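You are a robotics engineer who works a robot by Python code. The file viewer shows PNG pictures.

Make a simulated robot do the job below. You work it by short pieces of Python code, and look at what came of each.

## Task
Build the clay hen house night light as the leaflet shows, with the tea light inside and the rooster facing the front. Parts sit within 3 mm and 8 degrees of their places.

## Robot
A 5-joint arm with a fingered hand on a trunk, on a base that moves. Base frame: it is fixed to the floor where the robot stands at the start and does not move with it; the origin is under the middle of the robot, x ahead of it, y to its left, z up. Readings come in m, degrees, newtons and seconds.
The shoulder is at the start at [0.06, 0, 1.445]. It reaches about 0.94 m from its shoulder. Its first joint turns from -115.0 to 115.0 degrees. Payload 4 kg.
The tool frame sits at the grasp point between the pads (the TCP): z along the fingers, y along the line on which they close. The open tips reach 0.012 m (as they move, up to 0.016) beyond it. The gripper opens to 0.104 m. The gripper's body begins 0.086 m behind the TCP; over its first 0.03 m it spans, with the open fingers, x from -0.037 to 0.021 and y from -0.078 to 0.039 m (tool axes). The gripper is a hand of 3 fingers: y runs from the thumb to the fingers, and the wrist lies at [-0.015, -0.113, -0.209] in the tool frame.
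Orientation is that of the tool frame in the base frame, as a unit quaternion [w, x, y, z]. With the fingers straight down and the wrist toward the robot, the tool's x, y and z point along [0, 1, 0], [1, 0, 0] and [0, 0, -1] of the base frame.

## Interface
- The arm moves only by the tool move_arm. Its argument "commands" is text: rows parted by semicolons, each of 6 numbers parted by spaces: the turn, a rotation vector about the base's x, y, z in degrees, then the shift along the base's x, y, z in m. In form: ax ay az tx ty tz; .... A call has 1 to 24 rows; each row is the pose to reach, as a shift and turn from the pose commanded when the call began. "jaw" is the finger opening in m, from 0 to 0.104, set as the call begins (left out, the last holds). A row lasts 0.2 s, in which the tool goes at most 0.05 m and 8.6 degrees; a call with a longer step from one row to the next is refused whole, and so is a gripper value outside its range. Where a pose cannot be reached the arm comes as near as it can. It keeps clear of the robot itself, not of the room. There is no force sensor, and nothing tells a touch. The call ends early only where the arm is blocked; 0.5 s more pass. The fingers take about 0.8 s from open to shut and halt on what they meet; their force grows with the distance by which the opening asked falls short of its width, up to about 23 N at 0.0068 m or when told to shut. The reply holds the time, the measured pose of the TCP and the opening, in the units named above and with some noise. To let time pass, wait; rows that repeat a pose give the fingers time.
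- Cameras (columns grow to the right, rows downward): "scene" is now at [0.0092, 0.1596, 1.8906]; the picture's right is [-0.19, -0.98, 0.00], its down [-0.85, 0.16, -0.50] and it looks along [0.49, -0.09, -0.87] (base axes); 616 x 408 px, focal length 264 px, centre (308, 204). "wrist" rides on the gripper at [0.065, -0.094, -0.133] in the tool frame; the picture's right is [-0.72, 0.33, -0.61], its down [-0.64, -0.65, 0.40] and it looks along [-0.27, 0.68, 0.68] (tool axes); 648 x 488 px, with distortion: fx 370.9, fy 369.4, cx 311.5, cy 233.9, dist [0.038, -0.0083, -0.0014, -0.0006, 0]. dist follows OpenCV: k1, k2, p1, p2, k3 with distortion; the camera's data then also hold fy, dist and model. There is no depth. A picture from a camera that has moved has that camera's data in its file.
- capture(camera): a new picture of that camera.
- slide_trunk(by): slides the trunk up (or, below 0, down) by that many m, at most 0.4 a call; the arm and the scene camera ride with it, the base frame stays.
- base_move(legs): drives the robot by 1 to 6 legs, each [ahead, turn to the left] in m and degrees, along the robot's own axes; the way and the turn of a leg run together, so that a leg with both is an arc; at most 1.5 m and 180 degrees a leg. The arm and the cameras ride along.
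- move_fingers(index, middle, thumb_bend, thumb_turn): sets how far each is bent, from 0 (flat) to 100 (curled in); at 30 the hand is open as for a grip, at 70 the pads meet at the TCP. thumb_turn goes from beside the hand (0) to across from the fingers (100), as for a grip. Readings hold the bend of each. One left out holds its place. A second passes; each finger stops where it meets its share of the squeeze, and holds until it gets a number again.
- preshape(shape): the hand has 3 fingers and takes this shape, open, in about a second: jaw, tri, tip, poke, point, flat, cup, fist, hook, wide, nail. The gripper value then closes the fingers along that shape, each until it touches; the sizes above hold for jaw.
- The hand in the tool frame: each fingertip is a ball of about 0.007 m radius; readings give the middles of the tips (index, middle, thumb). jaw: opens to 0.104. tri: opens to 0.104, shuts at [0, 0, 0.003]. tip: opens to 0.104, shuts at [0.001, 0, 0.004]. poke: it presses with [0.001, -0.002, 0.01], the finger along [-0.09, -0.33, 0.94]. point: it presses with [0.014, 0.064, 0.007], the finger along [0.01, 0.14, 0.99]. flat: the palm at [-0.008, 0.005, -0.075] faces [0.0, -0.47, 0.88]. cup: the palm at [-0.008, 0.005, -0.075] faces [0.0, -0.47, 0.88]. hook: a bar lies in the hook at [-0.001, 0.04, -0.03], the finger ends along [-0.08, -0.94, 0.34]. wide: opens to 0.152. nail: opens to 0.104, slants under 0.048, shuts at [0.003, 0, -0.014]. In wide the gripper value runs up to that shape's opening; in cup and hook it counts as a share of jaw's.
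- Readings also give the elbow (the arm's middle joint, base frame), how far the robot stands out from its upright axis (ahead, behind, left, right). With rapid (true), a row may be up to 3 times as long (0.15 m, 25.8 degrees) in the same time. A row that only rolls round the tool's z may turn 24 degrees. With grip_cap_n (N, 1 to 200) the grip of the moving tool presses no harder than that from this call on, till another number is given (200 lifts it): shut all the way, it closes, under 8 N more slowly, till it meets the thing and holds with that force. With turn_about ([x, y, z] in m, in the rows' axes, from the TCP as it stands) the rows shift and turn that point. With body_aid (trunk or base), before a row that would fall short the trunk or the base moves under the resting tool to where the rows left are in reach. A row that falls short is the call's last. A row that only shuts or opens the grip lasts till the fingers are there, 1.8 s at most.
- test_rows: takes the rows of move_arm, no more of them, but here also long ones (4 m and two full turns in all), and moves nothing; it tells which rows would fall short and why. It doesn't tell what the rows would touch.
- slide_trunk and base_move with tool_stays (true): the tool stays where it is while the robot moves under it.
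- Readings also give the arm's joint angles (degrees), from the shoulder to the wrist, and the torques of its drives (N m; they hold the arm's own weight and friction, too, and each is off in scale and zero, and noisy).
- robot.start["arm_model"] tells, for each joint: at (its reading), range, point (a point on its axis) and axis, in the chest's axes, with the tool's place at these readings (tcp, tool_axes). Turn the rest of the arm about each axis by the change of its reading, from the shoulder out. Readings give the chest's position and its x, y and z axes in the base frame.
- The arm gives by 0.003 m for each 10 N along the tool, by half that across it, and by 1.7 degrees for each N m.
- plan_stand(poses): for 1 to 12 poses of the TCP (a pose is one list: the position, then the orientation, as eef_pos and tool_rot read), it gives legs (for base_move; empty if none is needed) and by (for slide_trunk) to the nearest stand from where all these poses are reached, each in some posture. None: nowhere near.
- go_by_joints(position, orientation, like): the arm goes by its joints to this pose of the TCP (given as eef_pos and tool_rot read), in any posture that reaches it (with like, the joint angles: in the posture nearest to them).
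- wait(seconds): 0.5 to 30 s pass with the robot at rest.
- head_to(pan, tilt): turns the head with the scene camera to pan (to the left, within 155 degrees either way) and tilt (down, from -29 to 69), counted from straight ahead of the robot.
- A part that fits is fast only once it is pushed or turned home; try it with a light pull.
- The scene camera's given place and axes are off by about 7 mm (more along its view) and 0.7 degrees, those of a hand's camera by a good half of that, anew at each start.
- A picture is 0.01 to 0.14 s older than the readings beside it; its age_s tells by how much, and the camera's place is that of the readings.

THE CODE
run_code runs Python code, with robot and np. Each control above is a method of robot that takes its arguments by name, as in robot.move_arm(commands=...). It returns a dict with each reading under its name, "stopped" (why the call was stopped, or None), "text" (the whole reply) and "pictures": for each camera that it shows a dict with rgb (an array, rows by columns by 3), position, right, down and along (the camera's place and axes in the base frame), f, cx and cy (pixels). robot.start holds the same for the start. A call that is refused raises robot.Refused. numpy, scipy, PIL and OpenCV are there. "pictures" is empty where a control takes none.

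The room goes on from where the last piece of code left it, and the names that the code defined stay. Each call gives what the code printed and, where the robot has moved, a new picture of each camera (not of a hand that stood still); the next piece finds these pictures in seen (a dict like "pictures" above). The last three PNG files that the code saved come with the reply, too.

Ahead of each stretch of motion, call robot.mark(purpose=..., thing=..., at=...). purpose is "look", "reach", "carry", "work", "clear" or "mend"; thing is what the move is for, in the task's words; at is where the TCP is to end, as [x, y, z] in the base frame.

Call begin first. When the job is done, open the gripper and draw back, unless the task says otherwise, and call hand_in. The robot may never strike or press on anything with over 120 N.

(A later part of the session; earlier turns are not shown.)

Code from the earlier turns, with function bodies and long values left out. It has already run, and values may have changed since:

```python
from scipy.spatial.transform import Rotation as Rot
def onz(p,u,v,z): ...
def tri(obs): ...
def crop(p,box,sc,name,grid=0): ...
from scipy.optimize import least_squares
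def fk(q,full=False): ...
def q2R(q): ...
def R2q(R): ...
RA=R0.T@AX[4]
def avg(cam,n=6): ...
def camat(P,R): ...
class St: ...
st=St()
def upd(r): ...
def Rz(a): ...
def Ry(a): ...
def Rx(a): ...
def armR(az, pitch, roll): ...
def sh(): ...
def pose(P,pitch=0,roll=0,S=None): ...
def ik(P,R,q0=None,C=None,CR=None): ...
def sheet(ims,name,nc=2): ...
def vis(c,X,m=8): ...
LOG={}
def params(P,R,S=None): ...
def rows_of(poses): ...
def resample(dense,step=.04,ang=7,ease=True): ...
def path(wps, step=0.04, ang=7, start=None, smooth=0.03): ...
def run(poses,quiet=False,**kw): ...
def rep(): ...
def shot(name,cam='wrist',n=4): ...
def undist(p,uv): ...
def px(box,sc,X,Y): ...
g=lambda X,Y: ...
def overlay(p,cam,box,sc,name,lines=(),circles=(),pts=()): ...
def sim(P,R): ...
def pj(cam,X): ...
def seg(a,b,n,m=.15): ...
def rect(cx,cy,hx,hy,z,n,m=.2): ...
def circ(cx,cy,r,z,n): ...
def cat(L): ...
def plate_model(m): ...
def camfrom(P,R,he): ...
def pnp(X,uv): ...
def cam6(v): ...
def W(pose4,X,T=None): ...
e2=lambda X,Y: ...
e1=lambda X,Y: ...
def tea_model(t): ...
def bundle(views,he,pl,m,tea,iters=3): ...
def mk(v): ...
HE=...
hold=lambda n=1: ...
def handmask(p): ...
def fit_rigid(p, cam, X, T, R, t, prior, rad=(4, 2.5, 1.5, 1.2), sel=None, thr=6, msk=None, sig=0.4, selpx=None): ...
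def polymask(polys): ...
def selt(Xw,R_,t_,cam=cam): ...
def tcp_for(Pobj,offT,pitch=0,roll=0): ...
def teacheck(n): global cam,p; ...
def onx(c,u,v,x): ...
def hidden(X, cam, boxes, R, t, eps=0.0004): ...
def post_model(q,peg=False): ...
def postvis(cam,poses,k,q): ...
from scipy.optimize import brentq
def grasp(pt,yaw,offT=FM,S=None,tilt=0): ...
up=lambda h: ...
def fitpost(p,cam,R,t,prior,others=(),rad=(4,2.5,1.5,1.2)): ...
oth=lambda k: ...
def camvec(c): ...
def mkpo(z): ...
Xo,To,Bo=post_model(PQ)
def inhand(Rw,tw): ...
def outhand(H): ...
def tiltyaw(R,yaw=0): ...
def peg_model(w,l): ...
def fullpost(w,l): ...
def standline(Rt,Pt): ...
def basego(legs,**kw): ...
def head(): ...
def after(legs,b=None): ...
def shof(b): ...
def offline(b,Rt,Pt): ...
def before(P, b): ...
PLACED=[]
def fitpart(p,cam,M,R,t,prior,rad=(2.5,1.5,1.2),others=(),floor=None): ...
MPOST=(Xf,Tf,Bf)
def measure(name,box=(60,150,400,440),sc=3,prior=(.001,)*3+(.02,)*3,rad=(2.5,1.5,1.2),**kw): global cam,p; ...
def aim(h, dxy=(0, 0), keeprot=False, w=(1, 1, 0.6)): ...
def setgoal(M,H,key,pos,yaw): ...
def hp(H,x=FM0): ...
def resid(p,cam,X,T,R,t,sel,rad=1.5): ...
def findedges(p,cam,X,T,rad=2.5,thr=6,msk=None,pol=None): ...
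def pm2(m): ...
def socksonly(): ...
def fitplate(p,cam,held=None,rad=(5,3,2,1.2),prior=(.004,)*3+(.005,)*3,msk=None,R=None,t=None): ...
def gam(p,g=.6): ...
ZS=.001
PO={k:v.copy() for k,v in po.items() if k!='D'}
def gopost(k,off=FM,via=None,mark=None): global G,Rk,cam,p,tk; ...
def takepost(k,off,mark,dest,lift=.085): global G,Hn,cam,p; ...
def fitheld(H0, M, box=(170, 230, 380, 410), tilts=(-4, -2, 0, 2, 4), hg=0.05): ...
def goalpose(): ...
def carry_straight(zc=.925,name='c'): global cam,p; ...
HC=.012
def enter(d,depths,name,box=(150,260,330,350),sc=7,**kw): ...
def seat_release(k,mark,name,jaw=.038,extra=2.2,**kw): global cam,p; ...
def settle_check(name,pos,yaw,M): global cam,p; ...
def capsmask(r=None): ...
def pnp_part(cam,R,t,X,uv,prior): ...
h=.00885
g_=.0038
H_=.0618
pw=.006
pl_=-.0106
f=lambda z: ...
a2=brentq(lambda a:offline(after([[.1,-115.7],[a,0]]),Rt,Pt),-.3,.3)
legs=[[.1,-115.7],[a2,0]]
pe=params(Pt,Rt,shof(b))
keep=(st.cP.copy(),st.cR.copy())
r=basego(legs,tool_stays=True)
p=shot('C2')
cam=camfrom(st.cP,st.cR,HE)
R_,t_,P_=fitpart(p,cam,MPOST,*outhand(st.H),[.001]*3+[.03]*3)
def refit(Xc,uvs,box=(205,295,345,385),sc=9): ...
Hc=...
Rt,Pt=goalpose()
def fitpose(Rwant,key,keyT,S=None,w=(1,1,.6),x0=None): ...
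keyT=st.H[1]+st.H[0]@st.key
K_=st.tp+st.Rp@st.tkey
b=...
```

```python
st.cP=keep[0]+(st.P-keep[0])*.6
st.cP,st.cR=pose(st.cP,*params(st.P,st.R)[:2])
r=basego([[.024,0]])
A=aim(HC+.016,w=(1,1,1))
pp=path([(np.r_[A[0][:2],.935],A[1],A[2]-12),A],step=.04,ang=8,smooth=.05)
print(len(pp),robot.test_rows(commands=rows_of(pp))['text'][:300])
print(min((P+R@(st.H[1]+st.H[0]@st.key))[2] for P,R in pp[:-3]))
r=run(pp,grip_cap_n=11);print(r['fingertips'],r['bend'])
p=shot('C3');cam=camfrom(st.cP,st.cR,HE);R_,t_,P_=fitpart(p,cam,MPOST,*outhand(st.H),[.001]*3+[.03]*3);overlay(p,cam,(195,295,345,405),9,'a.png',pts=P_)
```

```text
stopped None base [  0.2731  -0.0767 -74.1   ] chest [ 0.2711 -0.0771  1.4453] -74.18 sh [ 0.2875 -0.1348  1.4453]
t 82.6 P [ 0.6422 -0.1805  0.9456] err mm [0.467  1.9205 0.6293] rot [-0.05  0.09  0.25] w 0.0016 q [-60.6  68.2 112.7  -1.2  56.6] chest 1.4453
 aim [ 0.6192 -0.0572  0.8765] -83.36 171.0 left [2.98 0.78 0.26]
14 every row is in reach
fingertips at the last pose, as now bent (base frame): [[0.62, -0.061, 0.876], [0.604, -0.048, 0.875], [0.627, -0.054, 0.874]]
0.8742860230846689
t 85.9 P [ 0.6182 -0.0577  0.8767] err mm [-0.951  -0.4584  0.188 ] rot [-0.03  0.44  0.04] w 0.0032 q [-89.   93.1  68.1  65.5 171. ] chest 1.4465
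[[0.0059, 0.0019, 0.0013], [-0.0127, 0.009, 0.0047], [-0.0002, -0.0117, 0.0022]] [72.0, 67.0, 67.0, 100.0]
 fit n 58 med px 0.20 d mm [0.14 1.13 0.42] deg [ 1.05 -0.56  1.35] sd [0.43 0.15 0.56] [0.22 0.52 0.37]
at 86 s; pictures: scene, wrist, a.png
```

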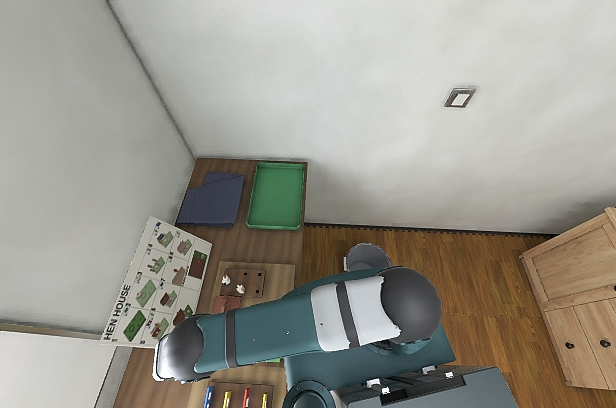

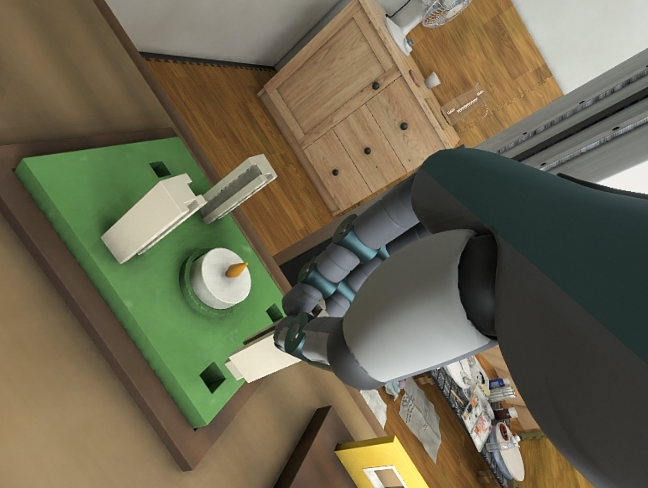

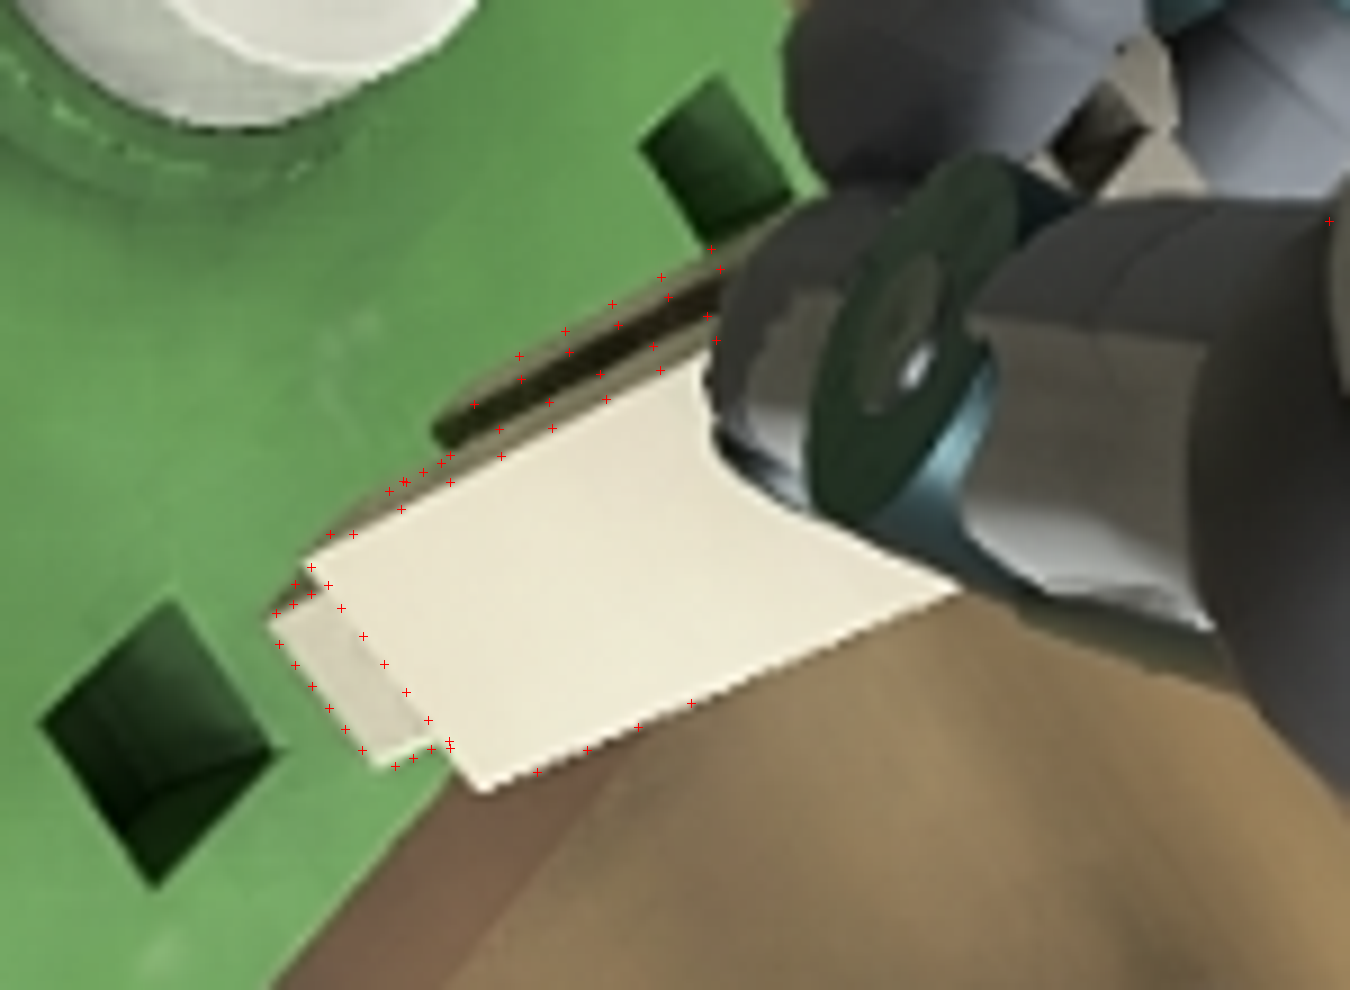

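```python
st.H=inhand(R_,t_)
k=measure('C4',box=(90,120,360,440),sc=4)
Ro,to=outhand(st.H);gd=.004
poly=np.array([(-h,-h),(h,-h),(h,-g_),(h-gd,-g_),(h-gd,g_),(h,g_),(h,h),(g_,h),(g_,h-gd),(-g_,h-gd),(-g_,h),(-h,h),(-h,-h)])
topl=np.c_[poly,np.full(len(poly),H_)]@Ro.T+to
sheet([overlay(gam(p),cam,(298,288,343,328),16,None),overlay(gam(p),cam,(298,288,343,328),16,None,lines=[topl])],'b.png')
for t in np.array(st.r['fingertips']):print(hp(st.H,t))
```

```text
fit n 92 med px 0.13 d mm [ 3.31  1.54 -0.76] deg [-0.17 -0.26  0.03] sd [0.14 0.06 0.14] [0.1  0.08 0.07]
 fit n 116 med px 0.14 d mm [-0.02  0.01 -0.02] deg [-0.02 -0.02  0.  ] sd [0.1  0.05 0.13] [0.09 0.06 0.06]
 fit n 56 med px 0.22 d mm [ 0.1  -0.08  0.12] deg [-0.09  0.    0.17] sd [0.42 0.15 0.55] [0.21 0.48 0.36]
C4 key off mm [-2.85 -0.3  29.35] turn [4.15 0.39 1.74]
[-2.54 15.74 55.52]
[10.16  0.08 54.31]
[-13.37   5.92  52.5 ]
at 86 s; pictures: a.png, b.png
```

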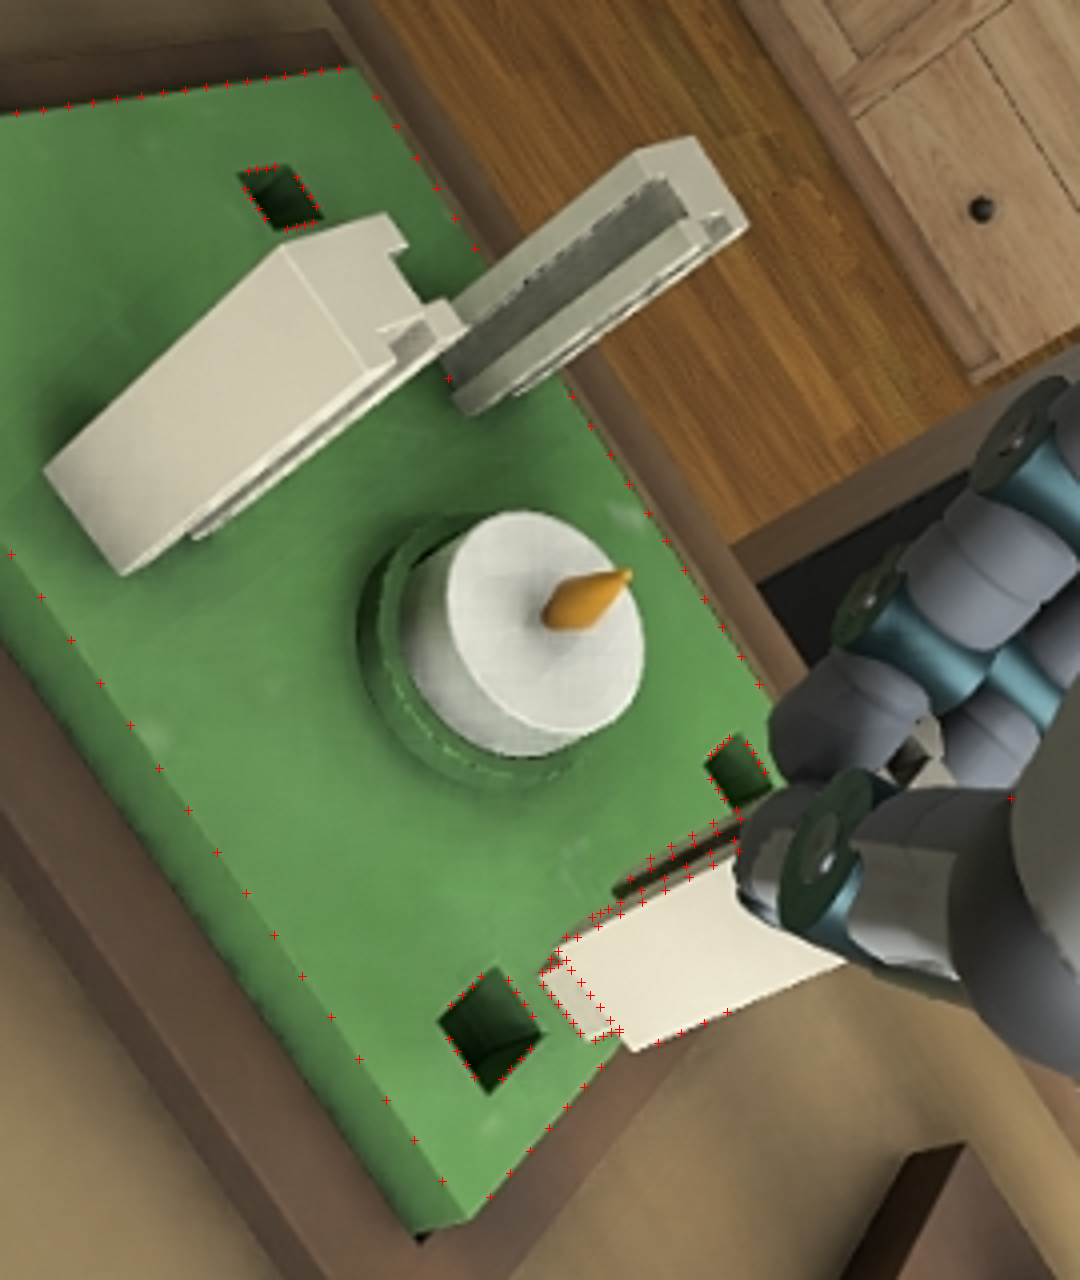

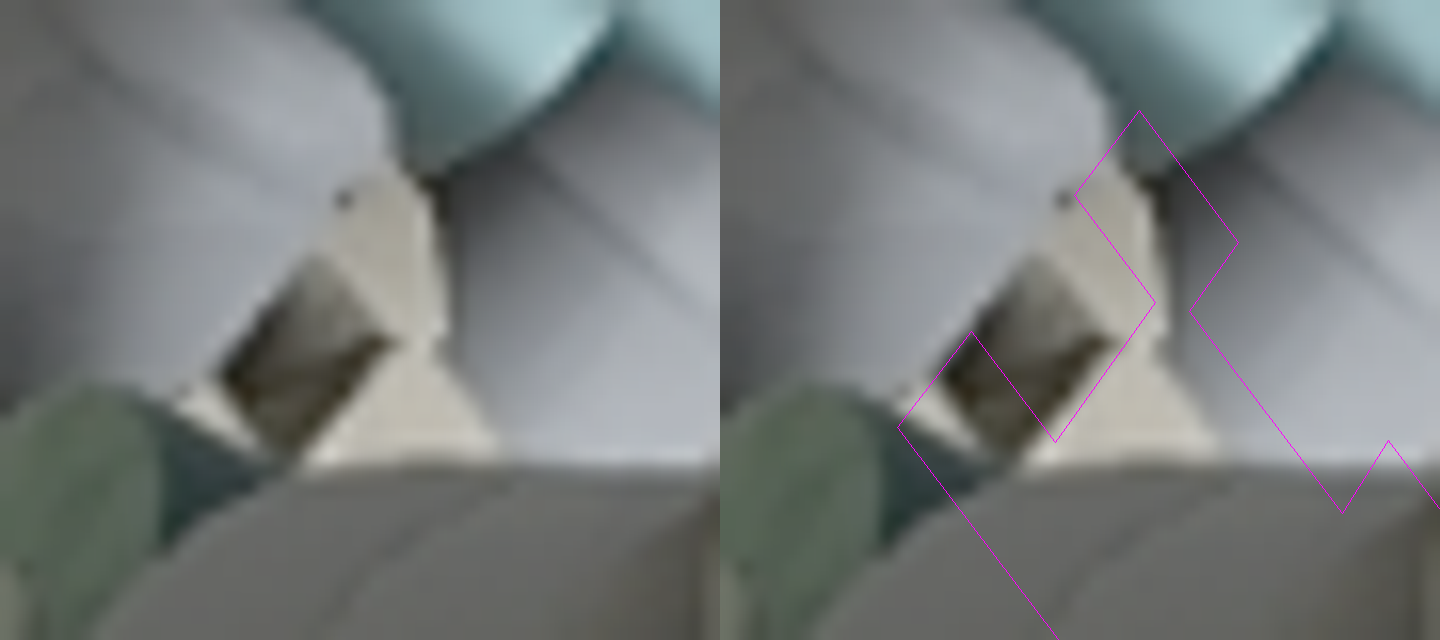

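```python
def fit_ep(p,cam,M,R,t,XP_,UV,prior,floor=None,rad=(1.5,1.2,1.0),sigp=.35):
    X,T,B=M;z=np.zeros(6);prior=np.array(prior);mk_=capsmask();XP_=np.array(XP_,float)
    ap=lambda z:(Rot.from_rotvec(z[3:]).as_matrix()@R,t+z[:3])
    for ra in rad:
        R_,t_=ap(z);Xw=X@R_.T+t_;uv,n,ok=findedges(p,cam,Xw,T@R_.T,rad=ra,msk=mk_);ok&=~hidden(Xw,cam,B,R_,t_)
        if floor is not None: ok&=Xw[:,2]>floor
        def f(z):
            R_,t_=ap(z);e=((pj(cam,X@R_.T+t_)-uv)*n).sum(1)[ok]/.4;e=np.sign(e)*np.sqrt(4*np.log1p(e*e/4))
            return np.r_[e,((pj(cam,XP_@R_.T+t_)-UV)/sigp).ravel(),z/prior]
        o=least_squares(f,z,x_scale=1e-3);z=o.x
    sd=np.sqrt(np.diag(np.linalg.inv(o.jac.T@o.jac)));R_,t_=ap(z)
    print(' ep',ok.sum(),np.median(abs(o.fun[:ok.sum()]))*.4,(pj(cam,XP_@R_.T+t_)-UV).round(1).ravel(),(z[:3]*1000).round(2),np.degrees(z[3:]).round(2),(sd[:3]*1000).round(2),np.degrees(sd[3:]).round(2))
    return R_,t_,(X@R_.T+t_)[ok]
def keyoff(Ro,to):
    k=st.Rp.T@(to+Ro@st.key-st.tp)-st.tkey;print('key off mm',(k*1000).round(2),'turn',np.degrees(Rot.from_matrix(st.Rp.T@Ro@st.tR.T).as_rotvec()).round(2));return k
XT=[(g_,h-gd,H_),(g_,h,H_),(-g_,h,H_)];UT=np.array([px((298,288),16,*u) for u in[(400,343),(318,247),(213,378)]])
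Ro,to,P_=fit_ep(p,cam,MPOST,Ro,to,XT,UT,[.003]*3+[.1]*3);k=keyoff(Ro,to);st.H=inhand(Ro,to)
for t in np.array(st.r['fingertips']):print(hp(st.H,t))
overlay(p,cam,(215,290,345,395),10,'a.png',pts=P_,lines=[np.c_[poly,np.full(len(poly),H_)]@Ro.T+to])
A=aim(HC+.003,w=(1,1,1))
```

```text
ep 47 0.14721665921939872 [-0.   0.   0.1 -0.7 -0.3 -0.3] [-1.14  0.32 -1.57] [-0.2   1.68 -0.44] [0.54 0.2  0.71] [0.11 0.36 0.38]
key off mm [-4.29  0.04 27.79] turn [4.04 2.07 1.24]
[-2.16 16.08 57.18]
[10.65  0.55 55.62]
[-12.98   6.15  54.48]
 aim [ 0.6222 -0.0575  0.8638] -82.2 171.0 left [4.23 1.1  1.15]
at 86 s; pictures: a.png
```

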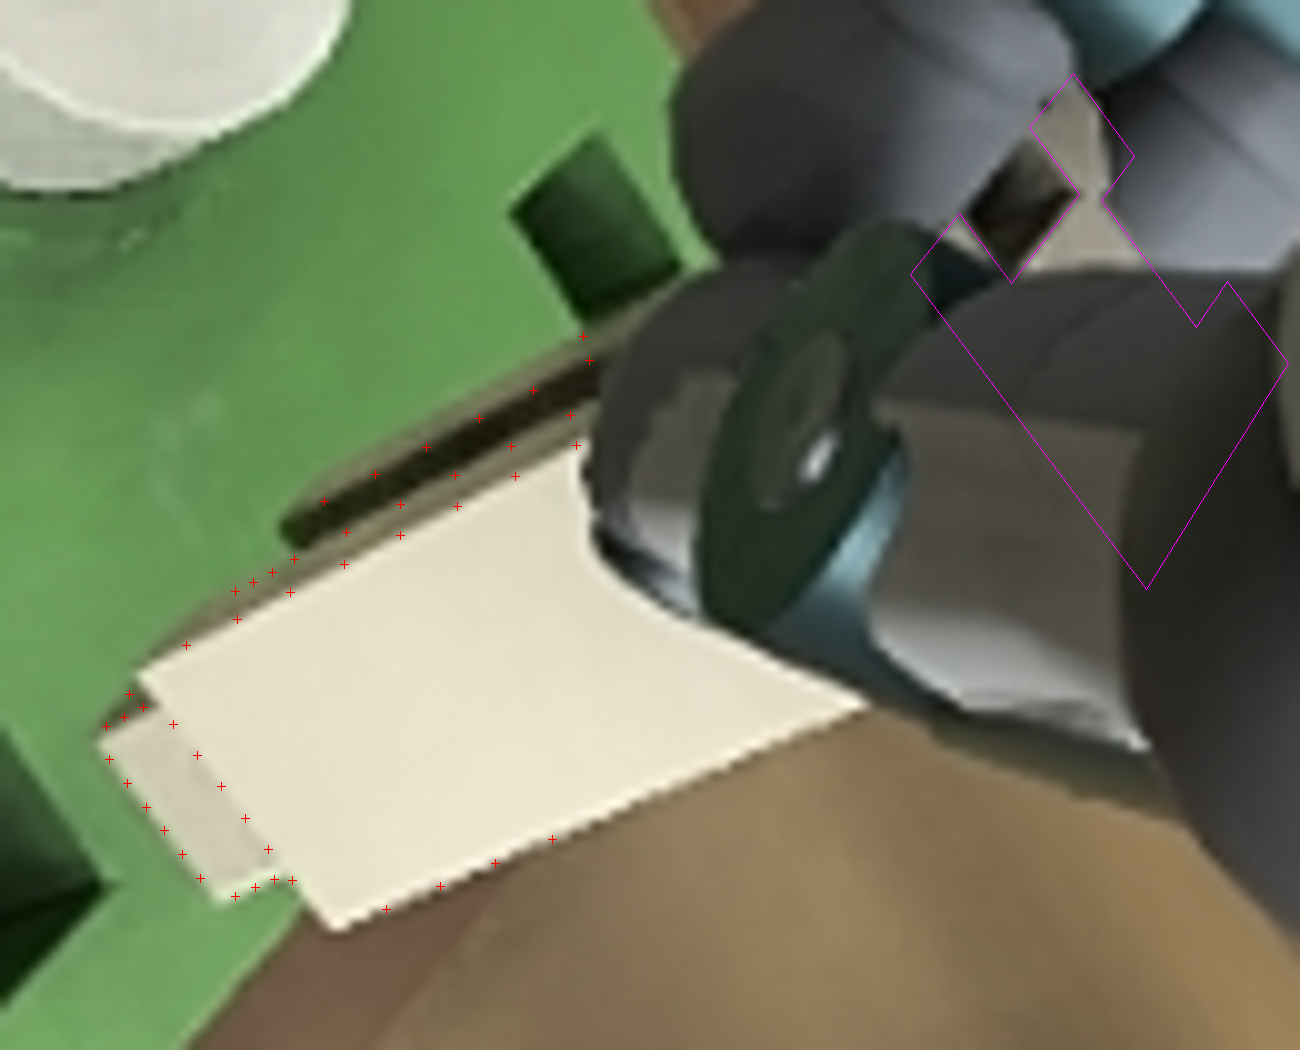

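```python
kw_=to+Ro@st.key;rd=(cam['position']-kw_)/np.linalg.norm(cam['position']-kw_);print(rd)
st.H=inhand(Ro,to+rd*.0012)
A=aim(HC+.002,keeprot=True)
r=run([pose(A[0]+up(.007),A[1],A[2]),pose(A[0]+up(.002),A[1],A[2]),pose(*A)]);print(r['joint torques'],r['fingertips'])
Hprev=st.H
k=measure('C5',box=(205,290,345,405),sc=9,prior=(.0003,)*3+(.005,)*3)
sheet([overlay(gam(p),cam,(298,288,343,328),16,None),overlay(gam(LOG['C4']),cam,(298,288,343,328),16,None)],'b.png')
```

```text
[ 0.6027 -0.2117  0.7694]
t 86.8 P [ 0.6223 -0.0565  0.8624] err mm [-0.4992  0.3836  0.5634] rot [0.14 0.07 0.2 ] w 0.0032 q [-89.   95.9  64.2  66.3 170.8] chest 1.4464
[-0.46, -19.81, -0.4, -2.02, 0.08, 0.64, 0.19] [[0.0059, 0.0019, 0.0013], [-0.0127, 0.009, 0.0047], [-0.0002, -0.0117, 0.0022]]
 fit n 64 med px 0.12 d mm [-0.67 -0.75  0.03] deg [-0.12  0.52 -0.24] sd [0.18 0.07 0.2 ] [0.14 0.11 0.09]
 fit n 86 med px 0.11 d mm [0.05 0.01 0.03] deg [ 0.01  0.06 -0.02] sd [0.12 0.07 0.16] [0.1  0.07 0.07]
 fit n 54 med px 0.13 d mm [ 0.03 -0.01  0.  ] deg [ 0.16 -0.18  0.18] sd [0.18 0.07 0.23] [0.12 0.25 0.22]
C5 key off mm [ 0.46  0.89 14.39] turn [4.27 1.31 1.62]
at 87 s; pictures: scene, wrist, a.png, b.png
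```

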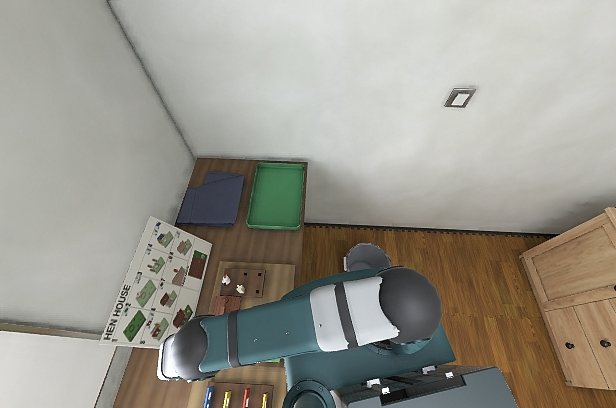

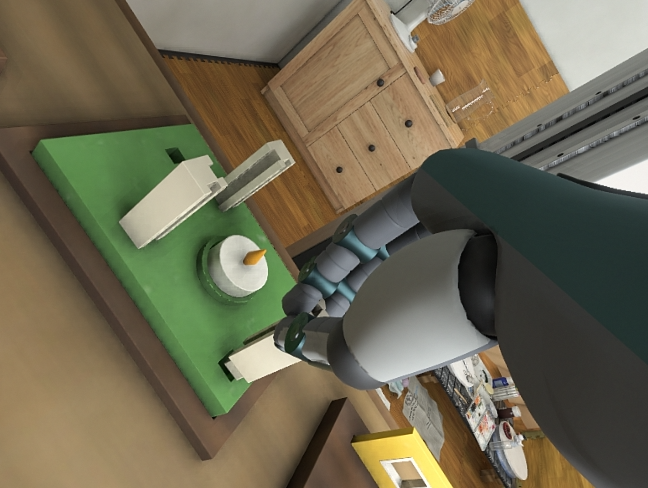

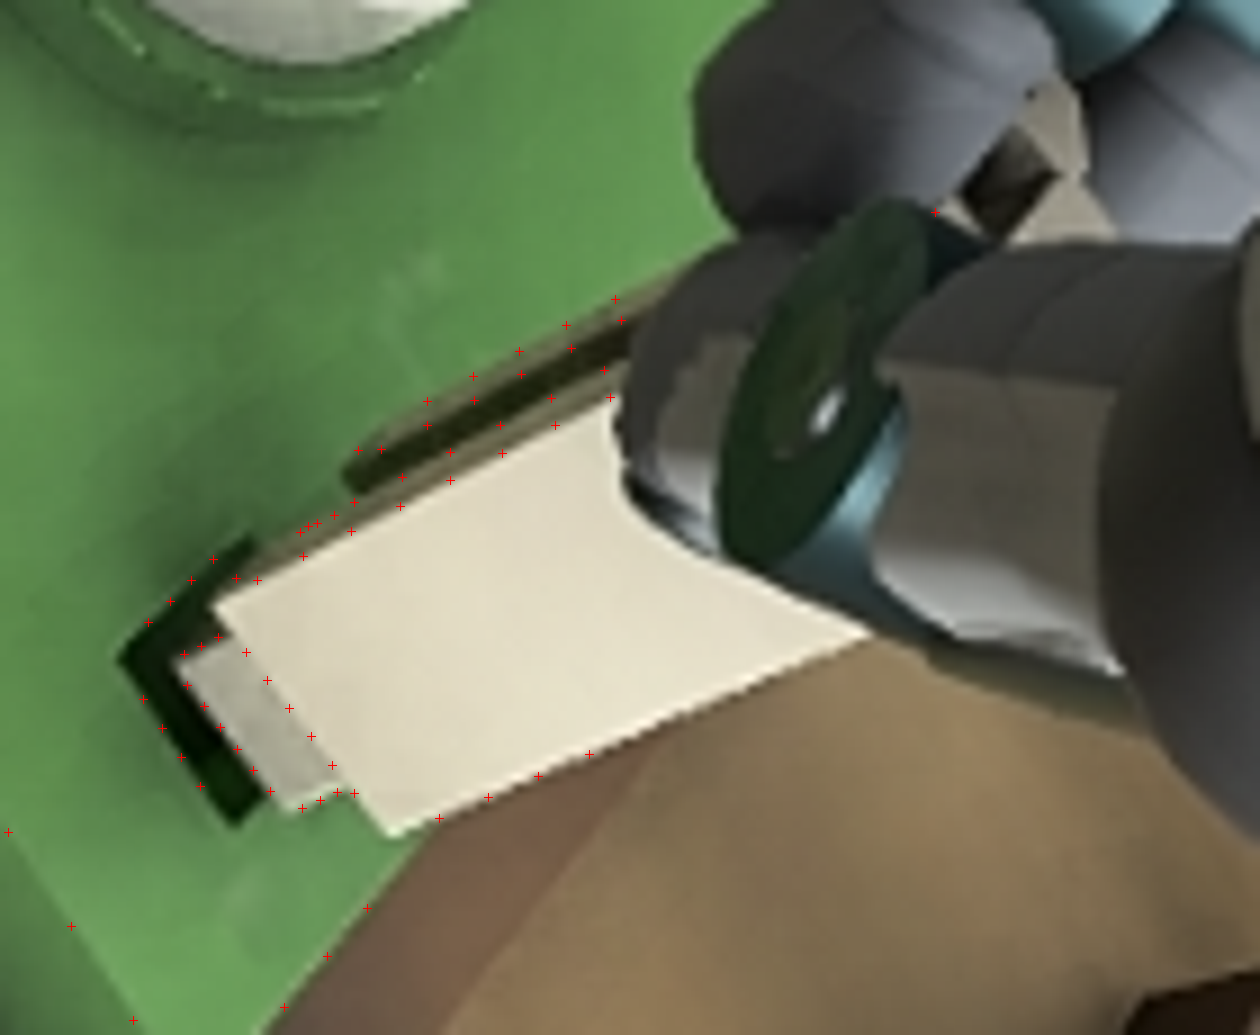

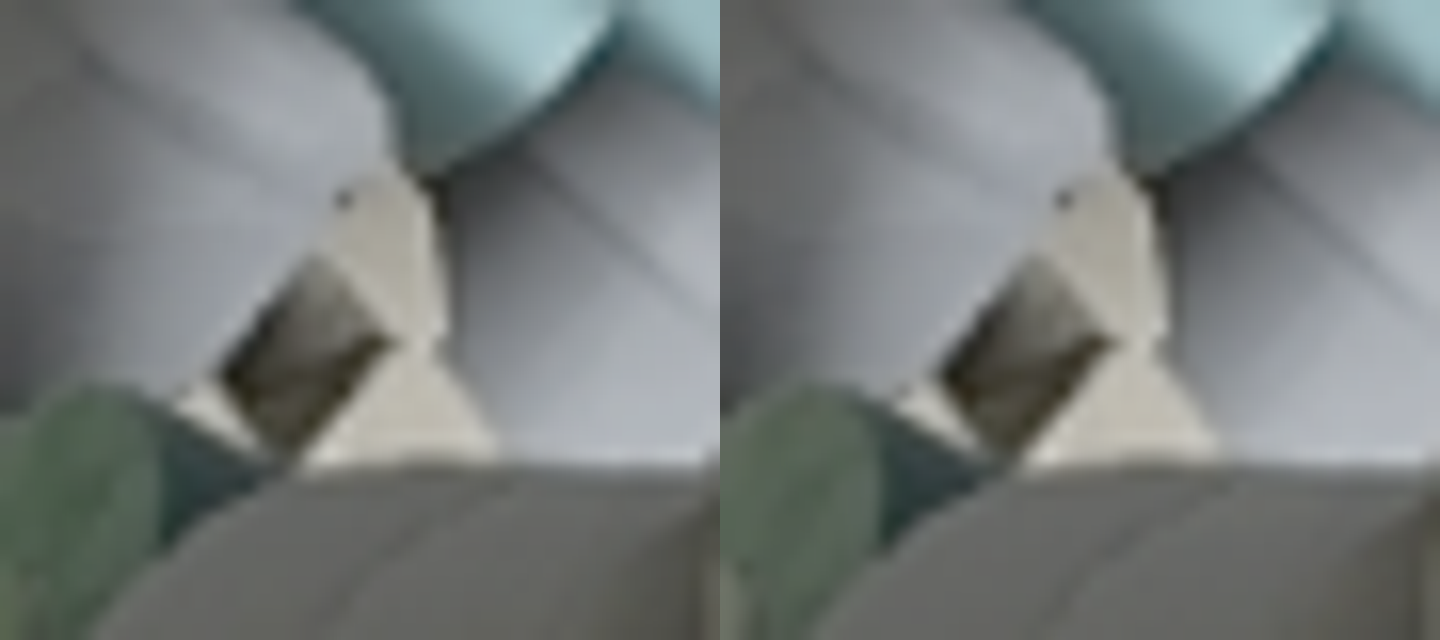

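```python
k=enter([-.4,-.7],[.6,2.4,4.8],'C6',box=(205,290,345,405),sc=9,prior=(.0005,)*3+(.01,)*3)
```

```text
t 87.9 P [ 0.6226 -0.0569  0.8562] err mm [ 0.1764  0.697  -0.8398] rot [0.13 0.06 0.2 ] w 0.0032 q [-88.8  96.7  63.4  66.2 170.8] chest 1.4464
[-0.2, -19.16, -0.03, -1.81, 0.07, 0.67, 0.12] [[0.0059, 0.0019, 0.0013], [-0.0127, 0.009, 0.0047], [-0.0002, -0.0117, 0.0022]]
 fit n 55 med px 0.11 d mm [0.18 0.08 0.14] deg [-0.1  -0.15  0.07] sd [0.43 0.13 0.21] [0.13 0.18 0.13]
 fit n 79 med px 0.11 d mm [0.09 0.03 0.02] deg [-0.02  0.02 -0.01] sd [0.12 0.08 0.14] [0.1  0.07 0.07]
 fit n 47 med px 0.12 d mm [ 0.22 -0.02 -0.3 ] deg [0.2  0.41 0.1 ] sd [0.27 0.1  0.36] [0.16 0.46 0.3 ]
C6 key off mm [0.01 0.08 9.16] turn [4.61 1.82 1.56]
at 88 s; pictures: scene, wrist, a.png
```

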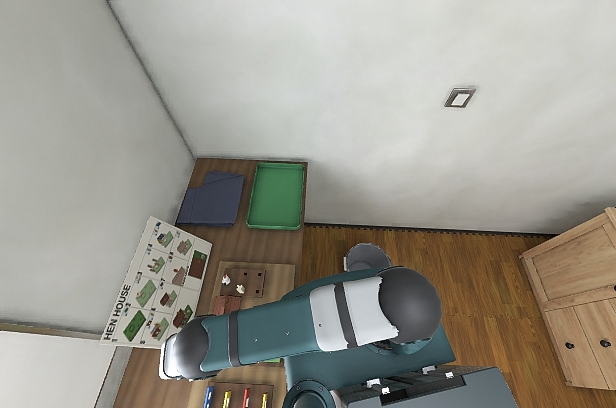

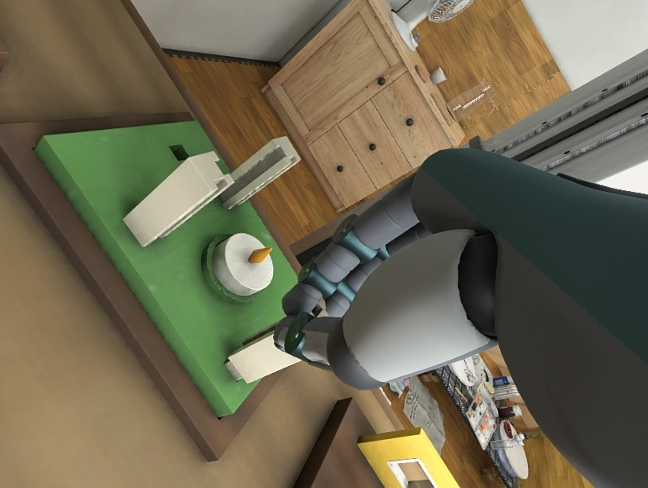

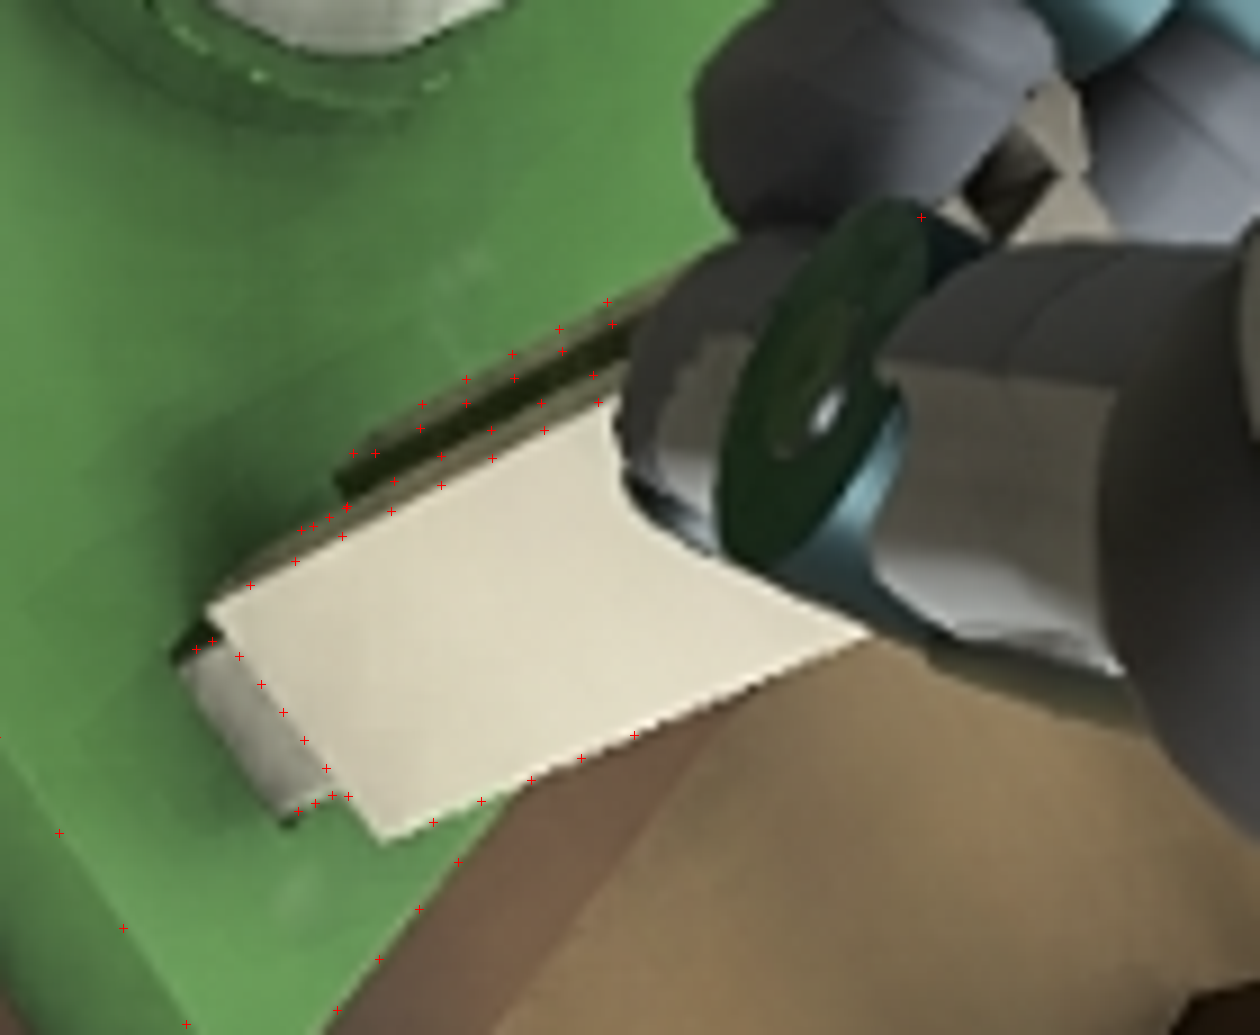

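```python
robot.mark(purpose='work',thing='post for the back left corner',at=list(st.cP+up(-.0095)))
pi,ro=params(st.cP,st.cR)[:2];tp0,Rp0=st.tp.copy(),st.Rp.copy()
r=run([pose(st.cP+d,pi,ro) for d in([-.0003,.0005,-.0035],[-.0007,.0015,-.0075],[-.001,.0026,-.0105])]);print(r['joint torques'],r['fingertips'])
k=measure('C7',box=(205,290,345,405),sc=9,prior=(.001,)*3+(.03,)*3,rad=(4,2.5,1.5,1.2))
```

```text
t 88.7 P [ 0.621  -0.0543  0.8489] err mm [-0.4236  0.697   2.3602] rot [ 0.03  0.13 -0.12] w 0.0033 q [-89.2  98.6  61.1  66.8 171. ] chest 1.4451
[-0.73, -18.26, -0.03, -1.8, 0.05, 0.03, 0.1] [[0.0059, 0.0019, 0.0013], [-0.0127, 0.009, 0.0047], [-0.0002, -0.0117, 0.0022]]
 fit n 53 med px 0.09 d mm [-0.21  0.95 -2.24] deg [ 0.18 -0.15  0.3 ] sd [0.44 0.13 0.2 ] [0.12 0.18 0.13]
 fit n 77 med px 0.11 d mm [0.16 0.04 0.04] deg [-0.01  0.05 -0.02] sd [0.12 0.08 0.14] [0.1  0.06 0.07]
 fit n 22 med px 0.36 d mm [-2.9   1.53  0.34] deg [-0.92 -0.75 -8.98] sd [0.83 0.21 0.81] [0.29 1.62 0.57]
C7 key off mm [-3.36  3.08  1.01] turn [ 3.63  0.9  -7.26]
at 89 s; pictures: scene, wrist, a.png
```

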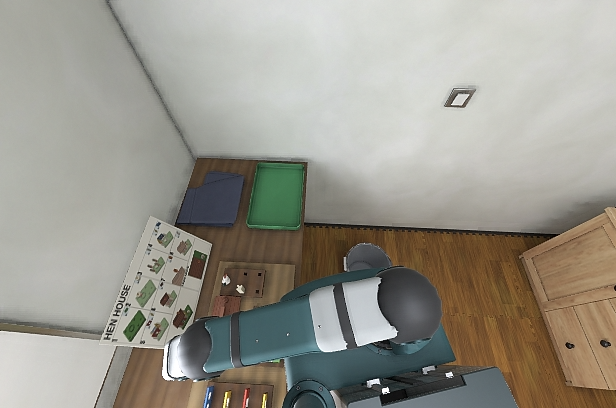

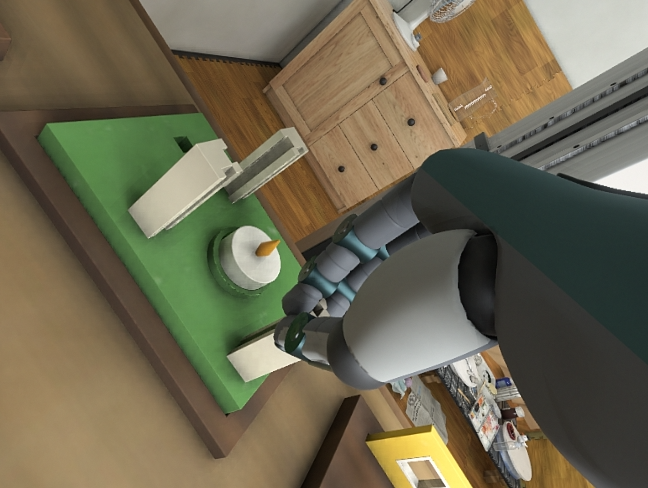

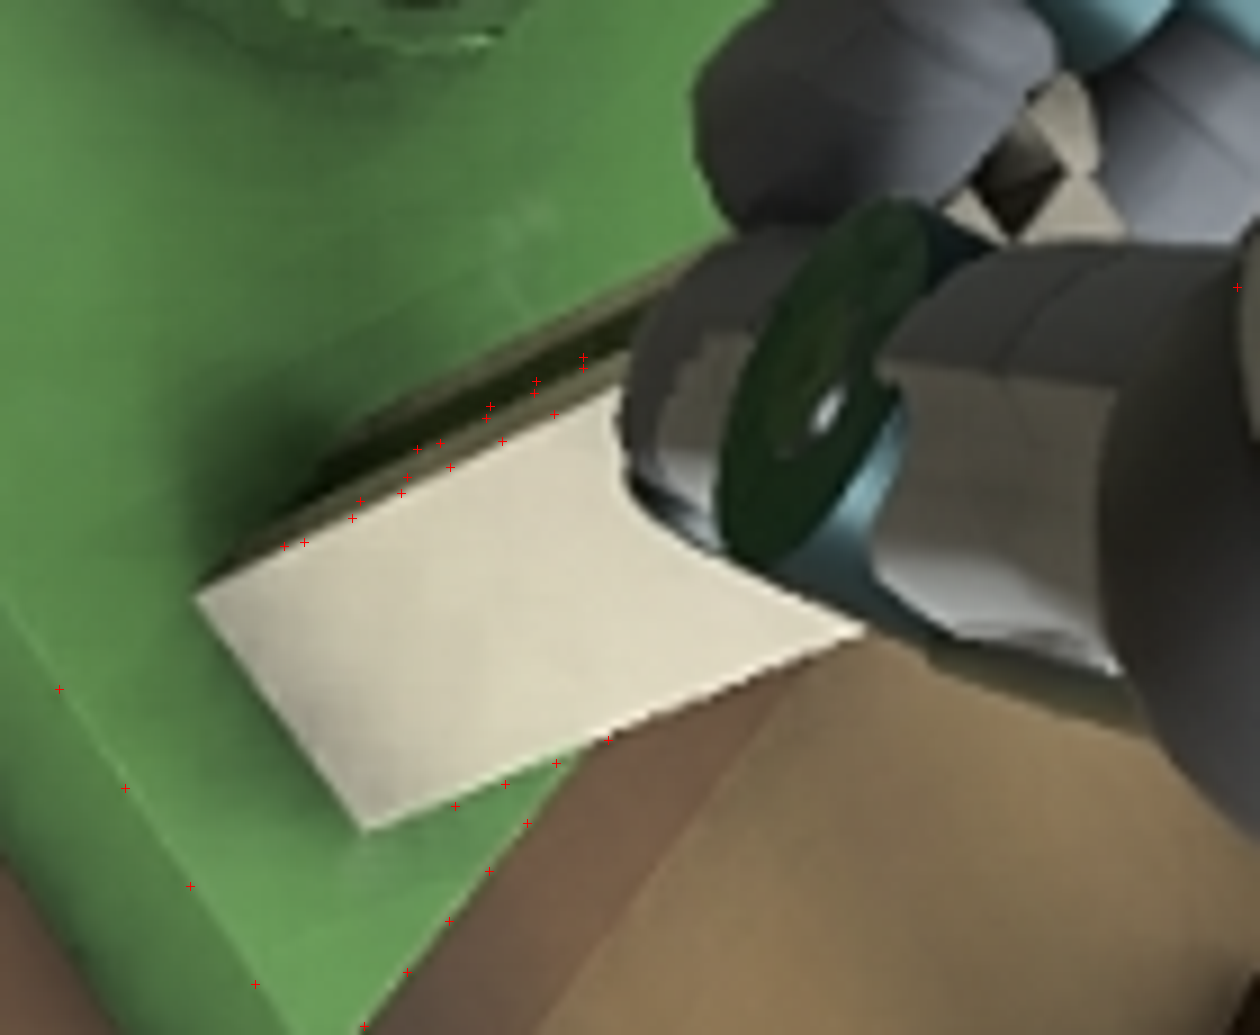

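```python
st.tp,st.Rp=tp0,Rp0
robot.mark(purpose='clear',thing='post for the back left corner',at=list(st.cP+up(.06)))
r=run([pose(st.cP+up(.0015),pi,ro)]*2,jaw=.04);print(r['fingertips'])
d,R=settle_check('C8',np.array([.036,.046,ZS]),180,(Xo,To,Bo))
crop(p,(90,100,360,440),4,'a.png')
```

```text
t 89.6 P [ 0.6205 -0.0545  0.8486] err mm [-0.9236  0.497   0.5602] rot [0.05 0.12 0.05] w 0.0304 q [-89.2  98.4  61.5  66.5 171. ] chest 1.4449
[[0.0053, 0.0206, 0.003], [-0.0135, 0.0231, 0.0042], [0.0001, -0.0262, 0.0027]]
 fit n 66 med px 0.10 d mm [0.02 1.04 0.01] deg [ 0.22 -0.08  0.21] sd [0.22 0.08 0.13] [0.09 0.12 0.08]
 fit n 89 med px 0.11 d mm [0.16 0.01 0.05] deg [ 0.02  0.07 -0.03] sd [0.11 0.07 0.11] [0.08 0.06 0.06]
 fit n 70 med px 0.09 d mm [ 0.91 -0.28  0.93] deg [0.25 0.77 1.08] sd [0.4  0.13 0.53] [0.13 0.27 0.24]
C8 placed off [ 0.89 -0.32  0.93] [0.28 0.76 1.08]
at 90 s; pictures: scene, wrist, a.png
```

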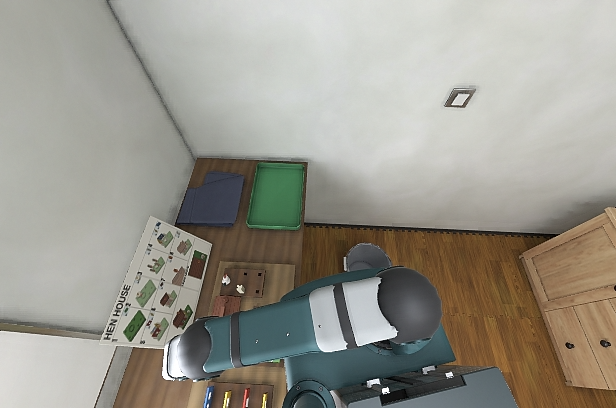

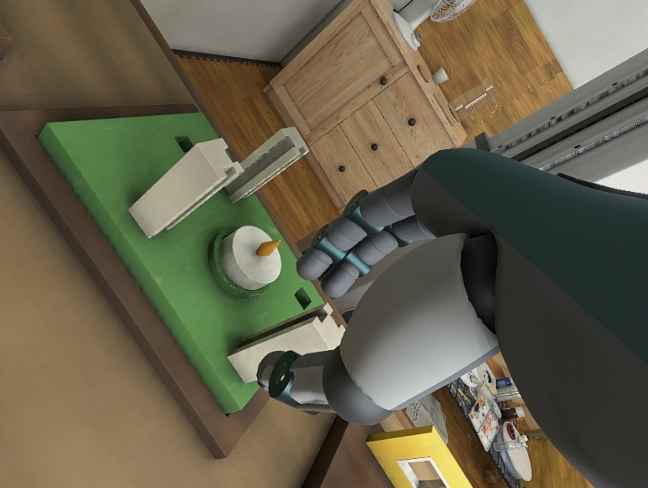

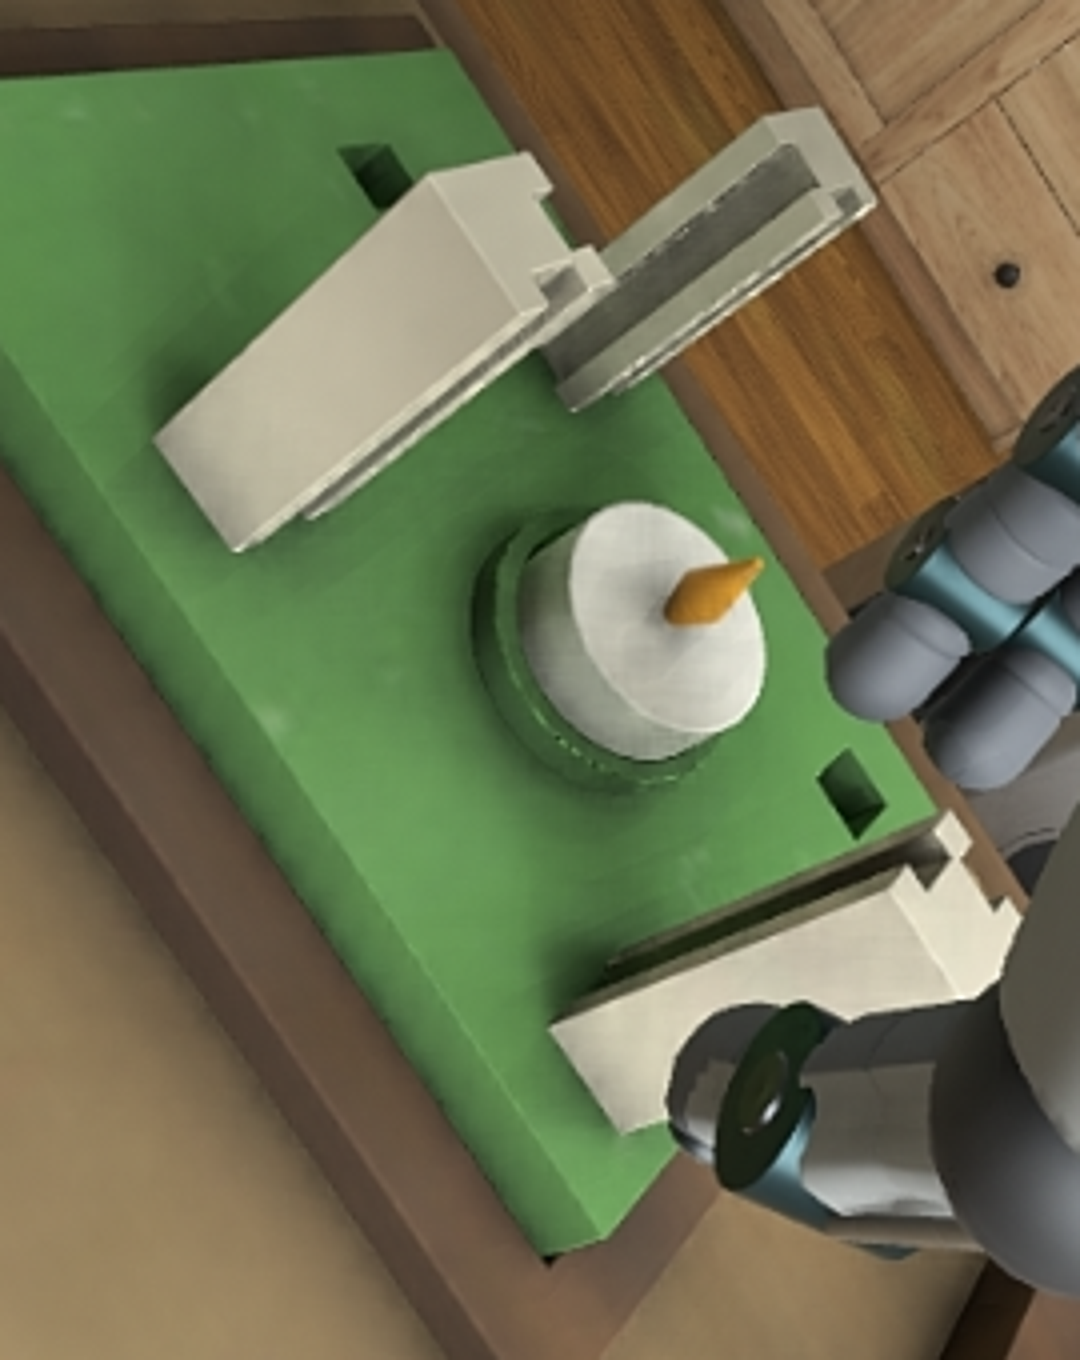

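```python
PLACED.append((Xo,To,Bo,Rz(180),np.array([.0362,.0459,ZS])))
pi,ro=params(st.cP,st.cR)[:2]
offA=np.array([-.0019,-.0025,.0037]);PO['A'][:3]+=[.002,.001,0]
gopost('A',offA,via=[(st.cP+up(.045),pi,ro),(st.cP+[.01,-.02,.085],pi+10,ro-20)],mark='post for the front left corner')
```

```text
[ 0.7121 -0.2592  0.8396] (np.float64(2.4115535471028196), np.float64(-23.504125737488902), -14.664889768654374, np.float64(-16.274297119516877)) [-57.0176  97.6539  97.1667 -50.1569 172.    ]
t 96.8 P [ 0.7112 -0.2583  0.8685] err mm [-0.9291  0.8756 -1.0985] rot [-0.04 -0.09  0.16] w 0.0379 q [-58.   85.9 103.2 -48.6 -23.7] chest 1.445
 fit n 69 med px 0.13 d mm [-2.68 -0.6   0.87] deg [ 0.14  0.04 -0.23] sd [0.2  0.22 0.42] [0.13 0.13 0.23]
at 97 s; pictures: scene, wrist, a.png
```

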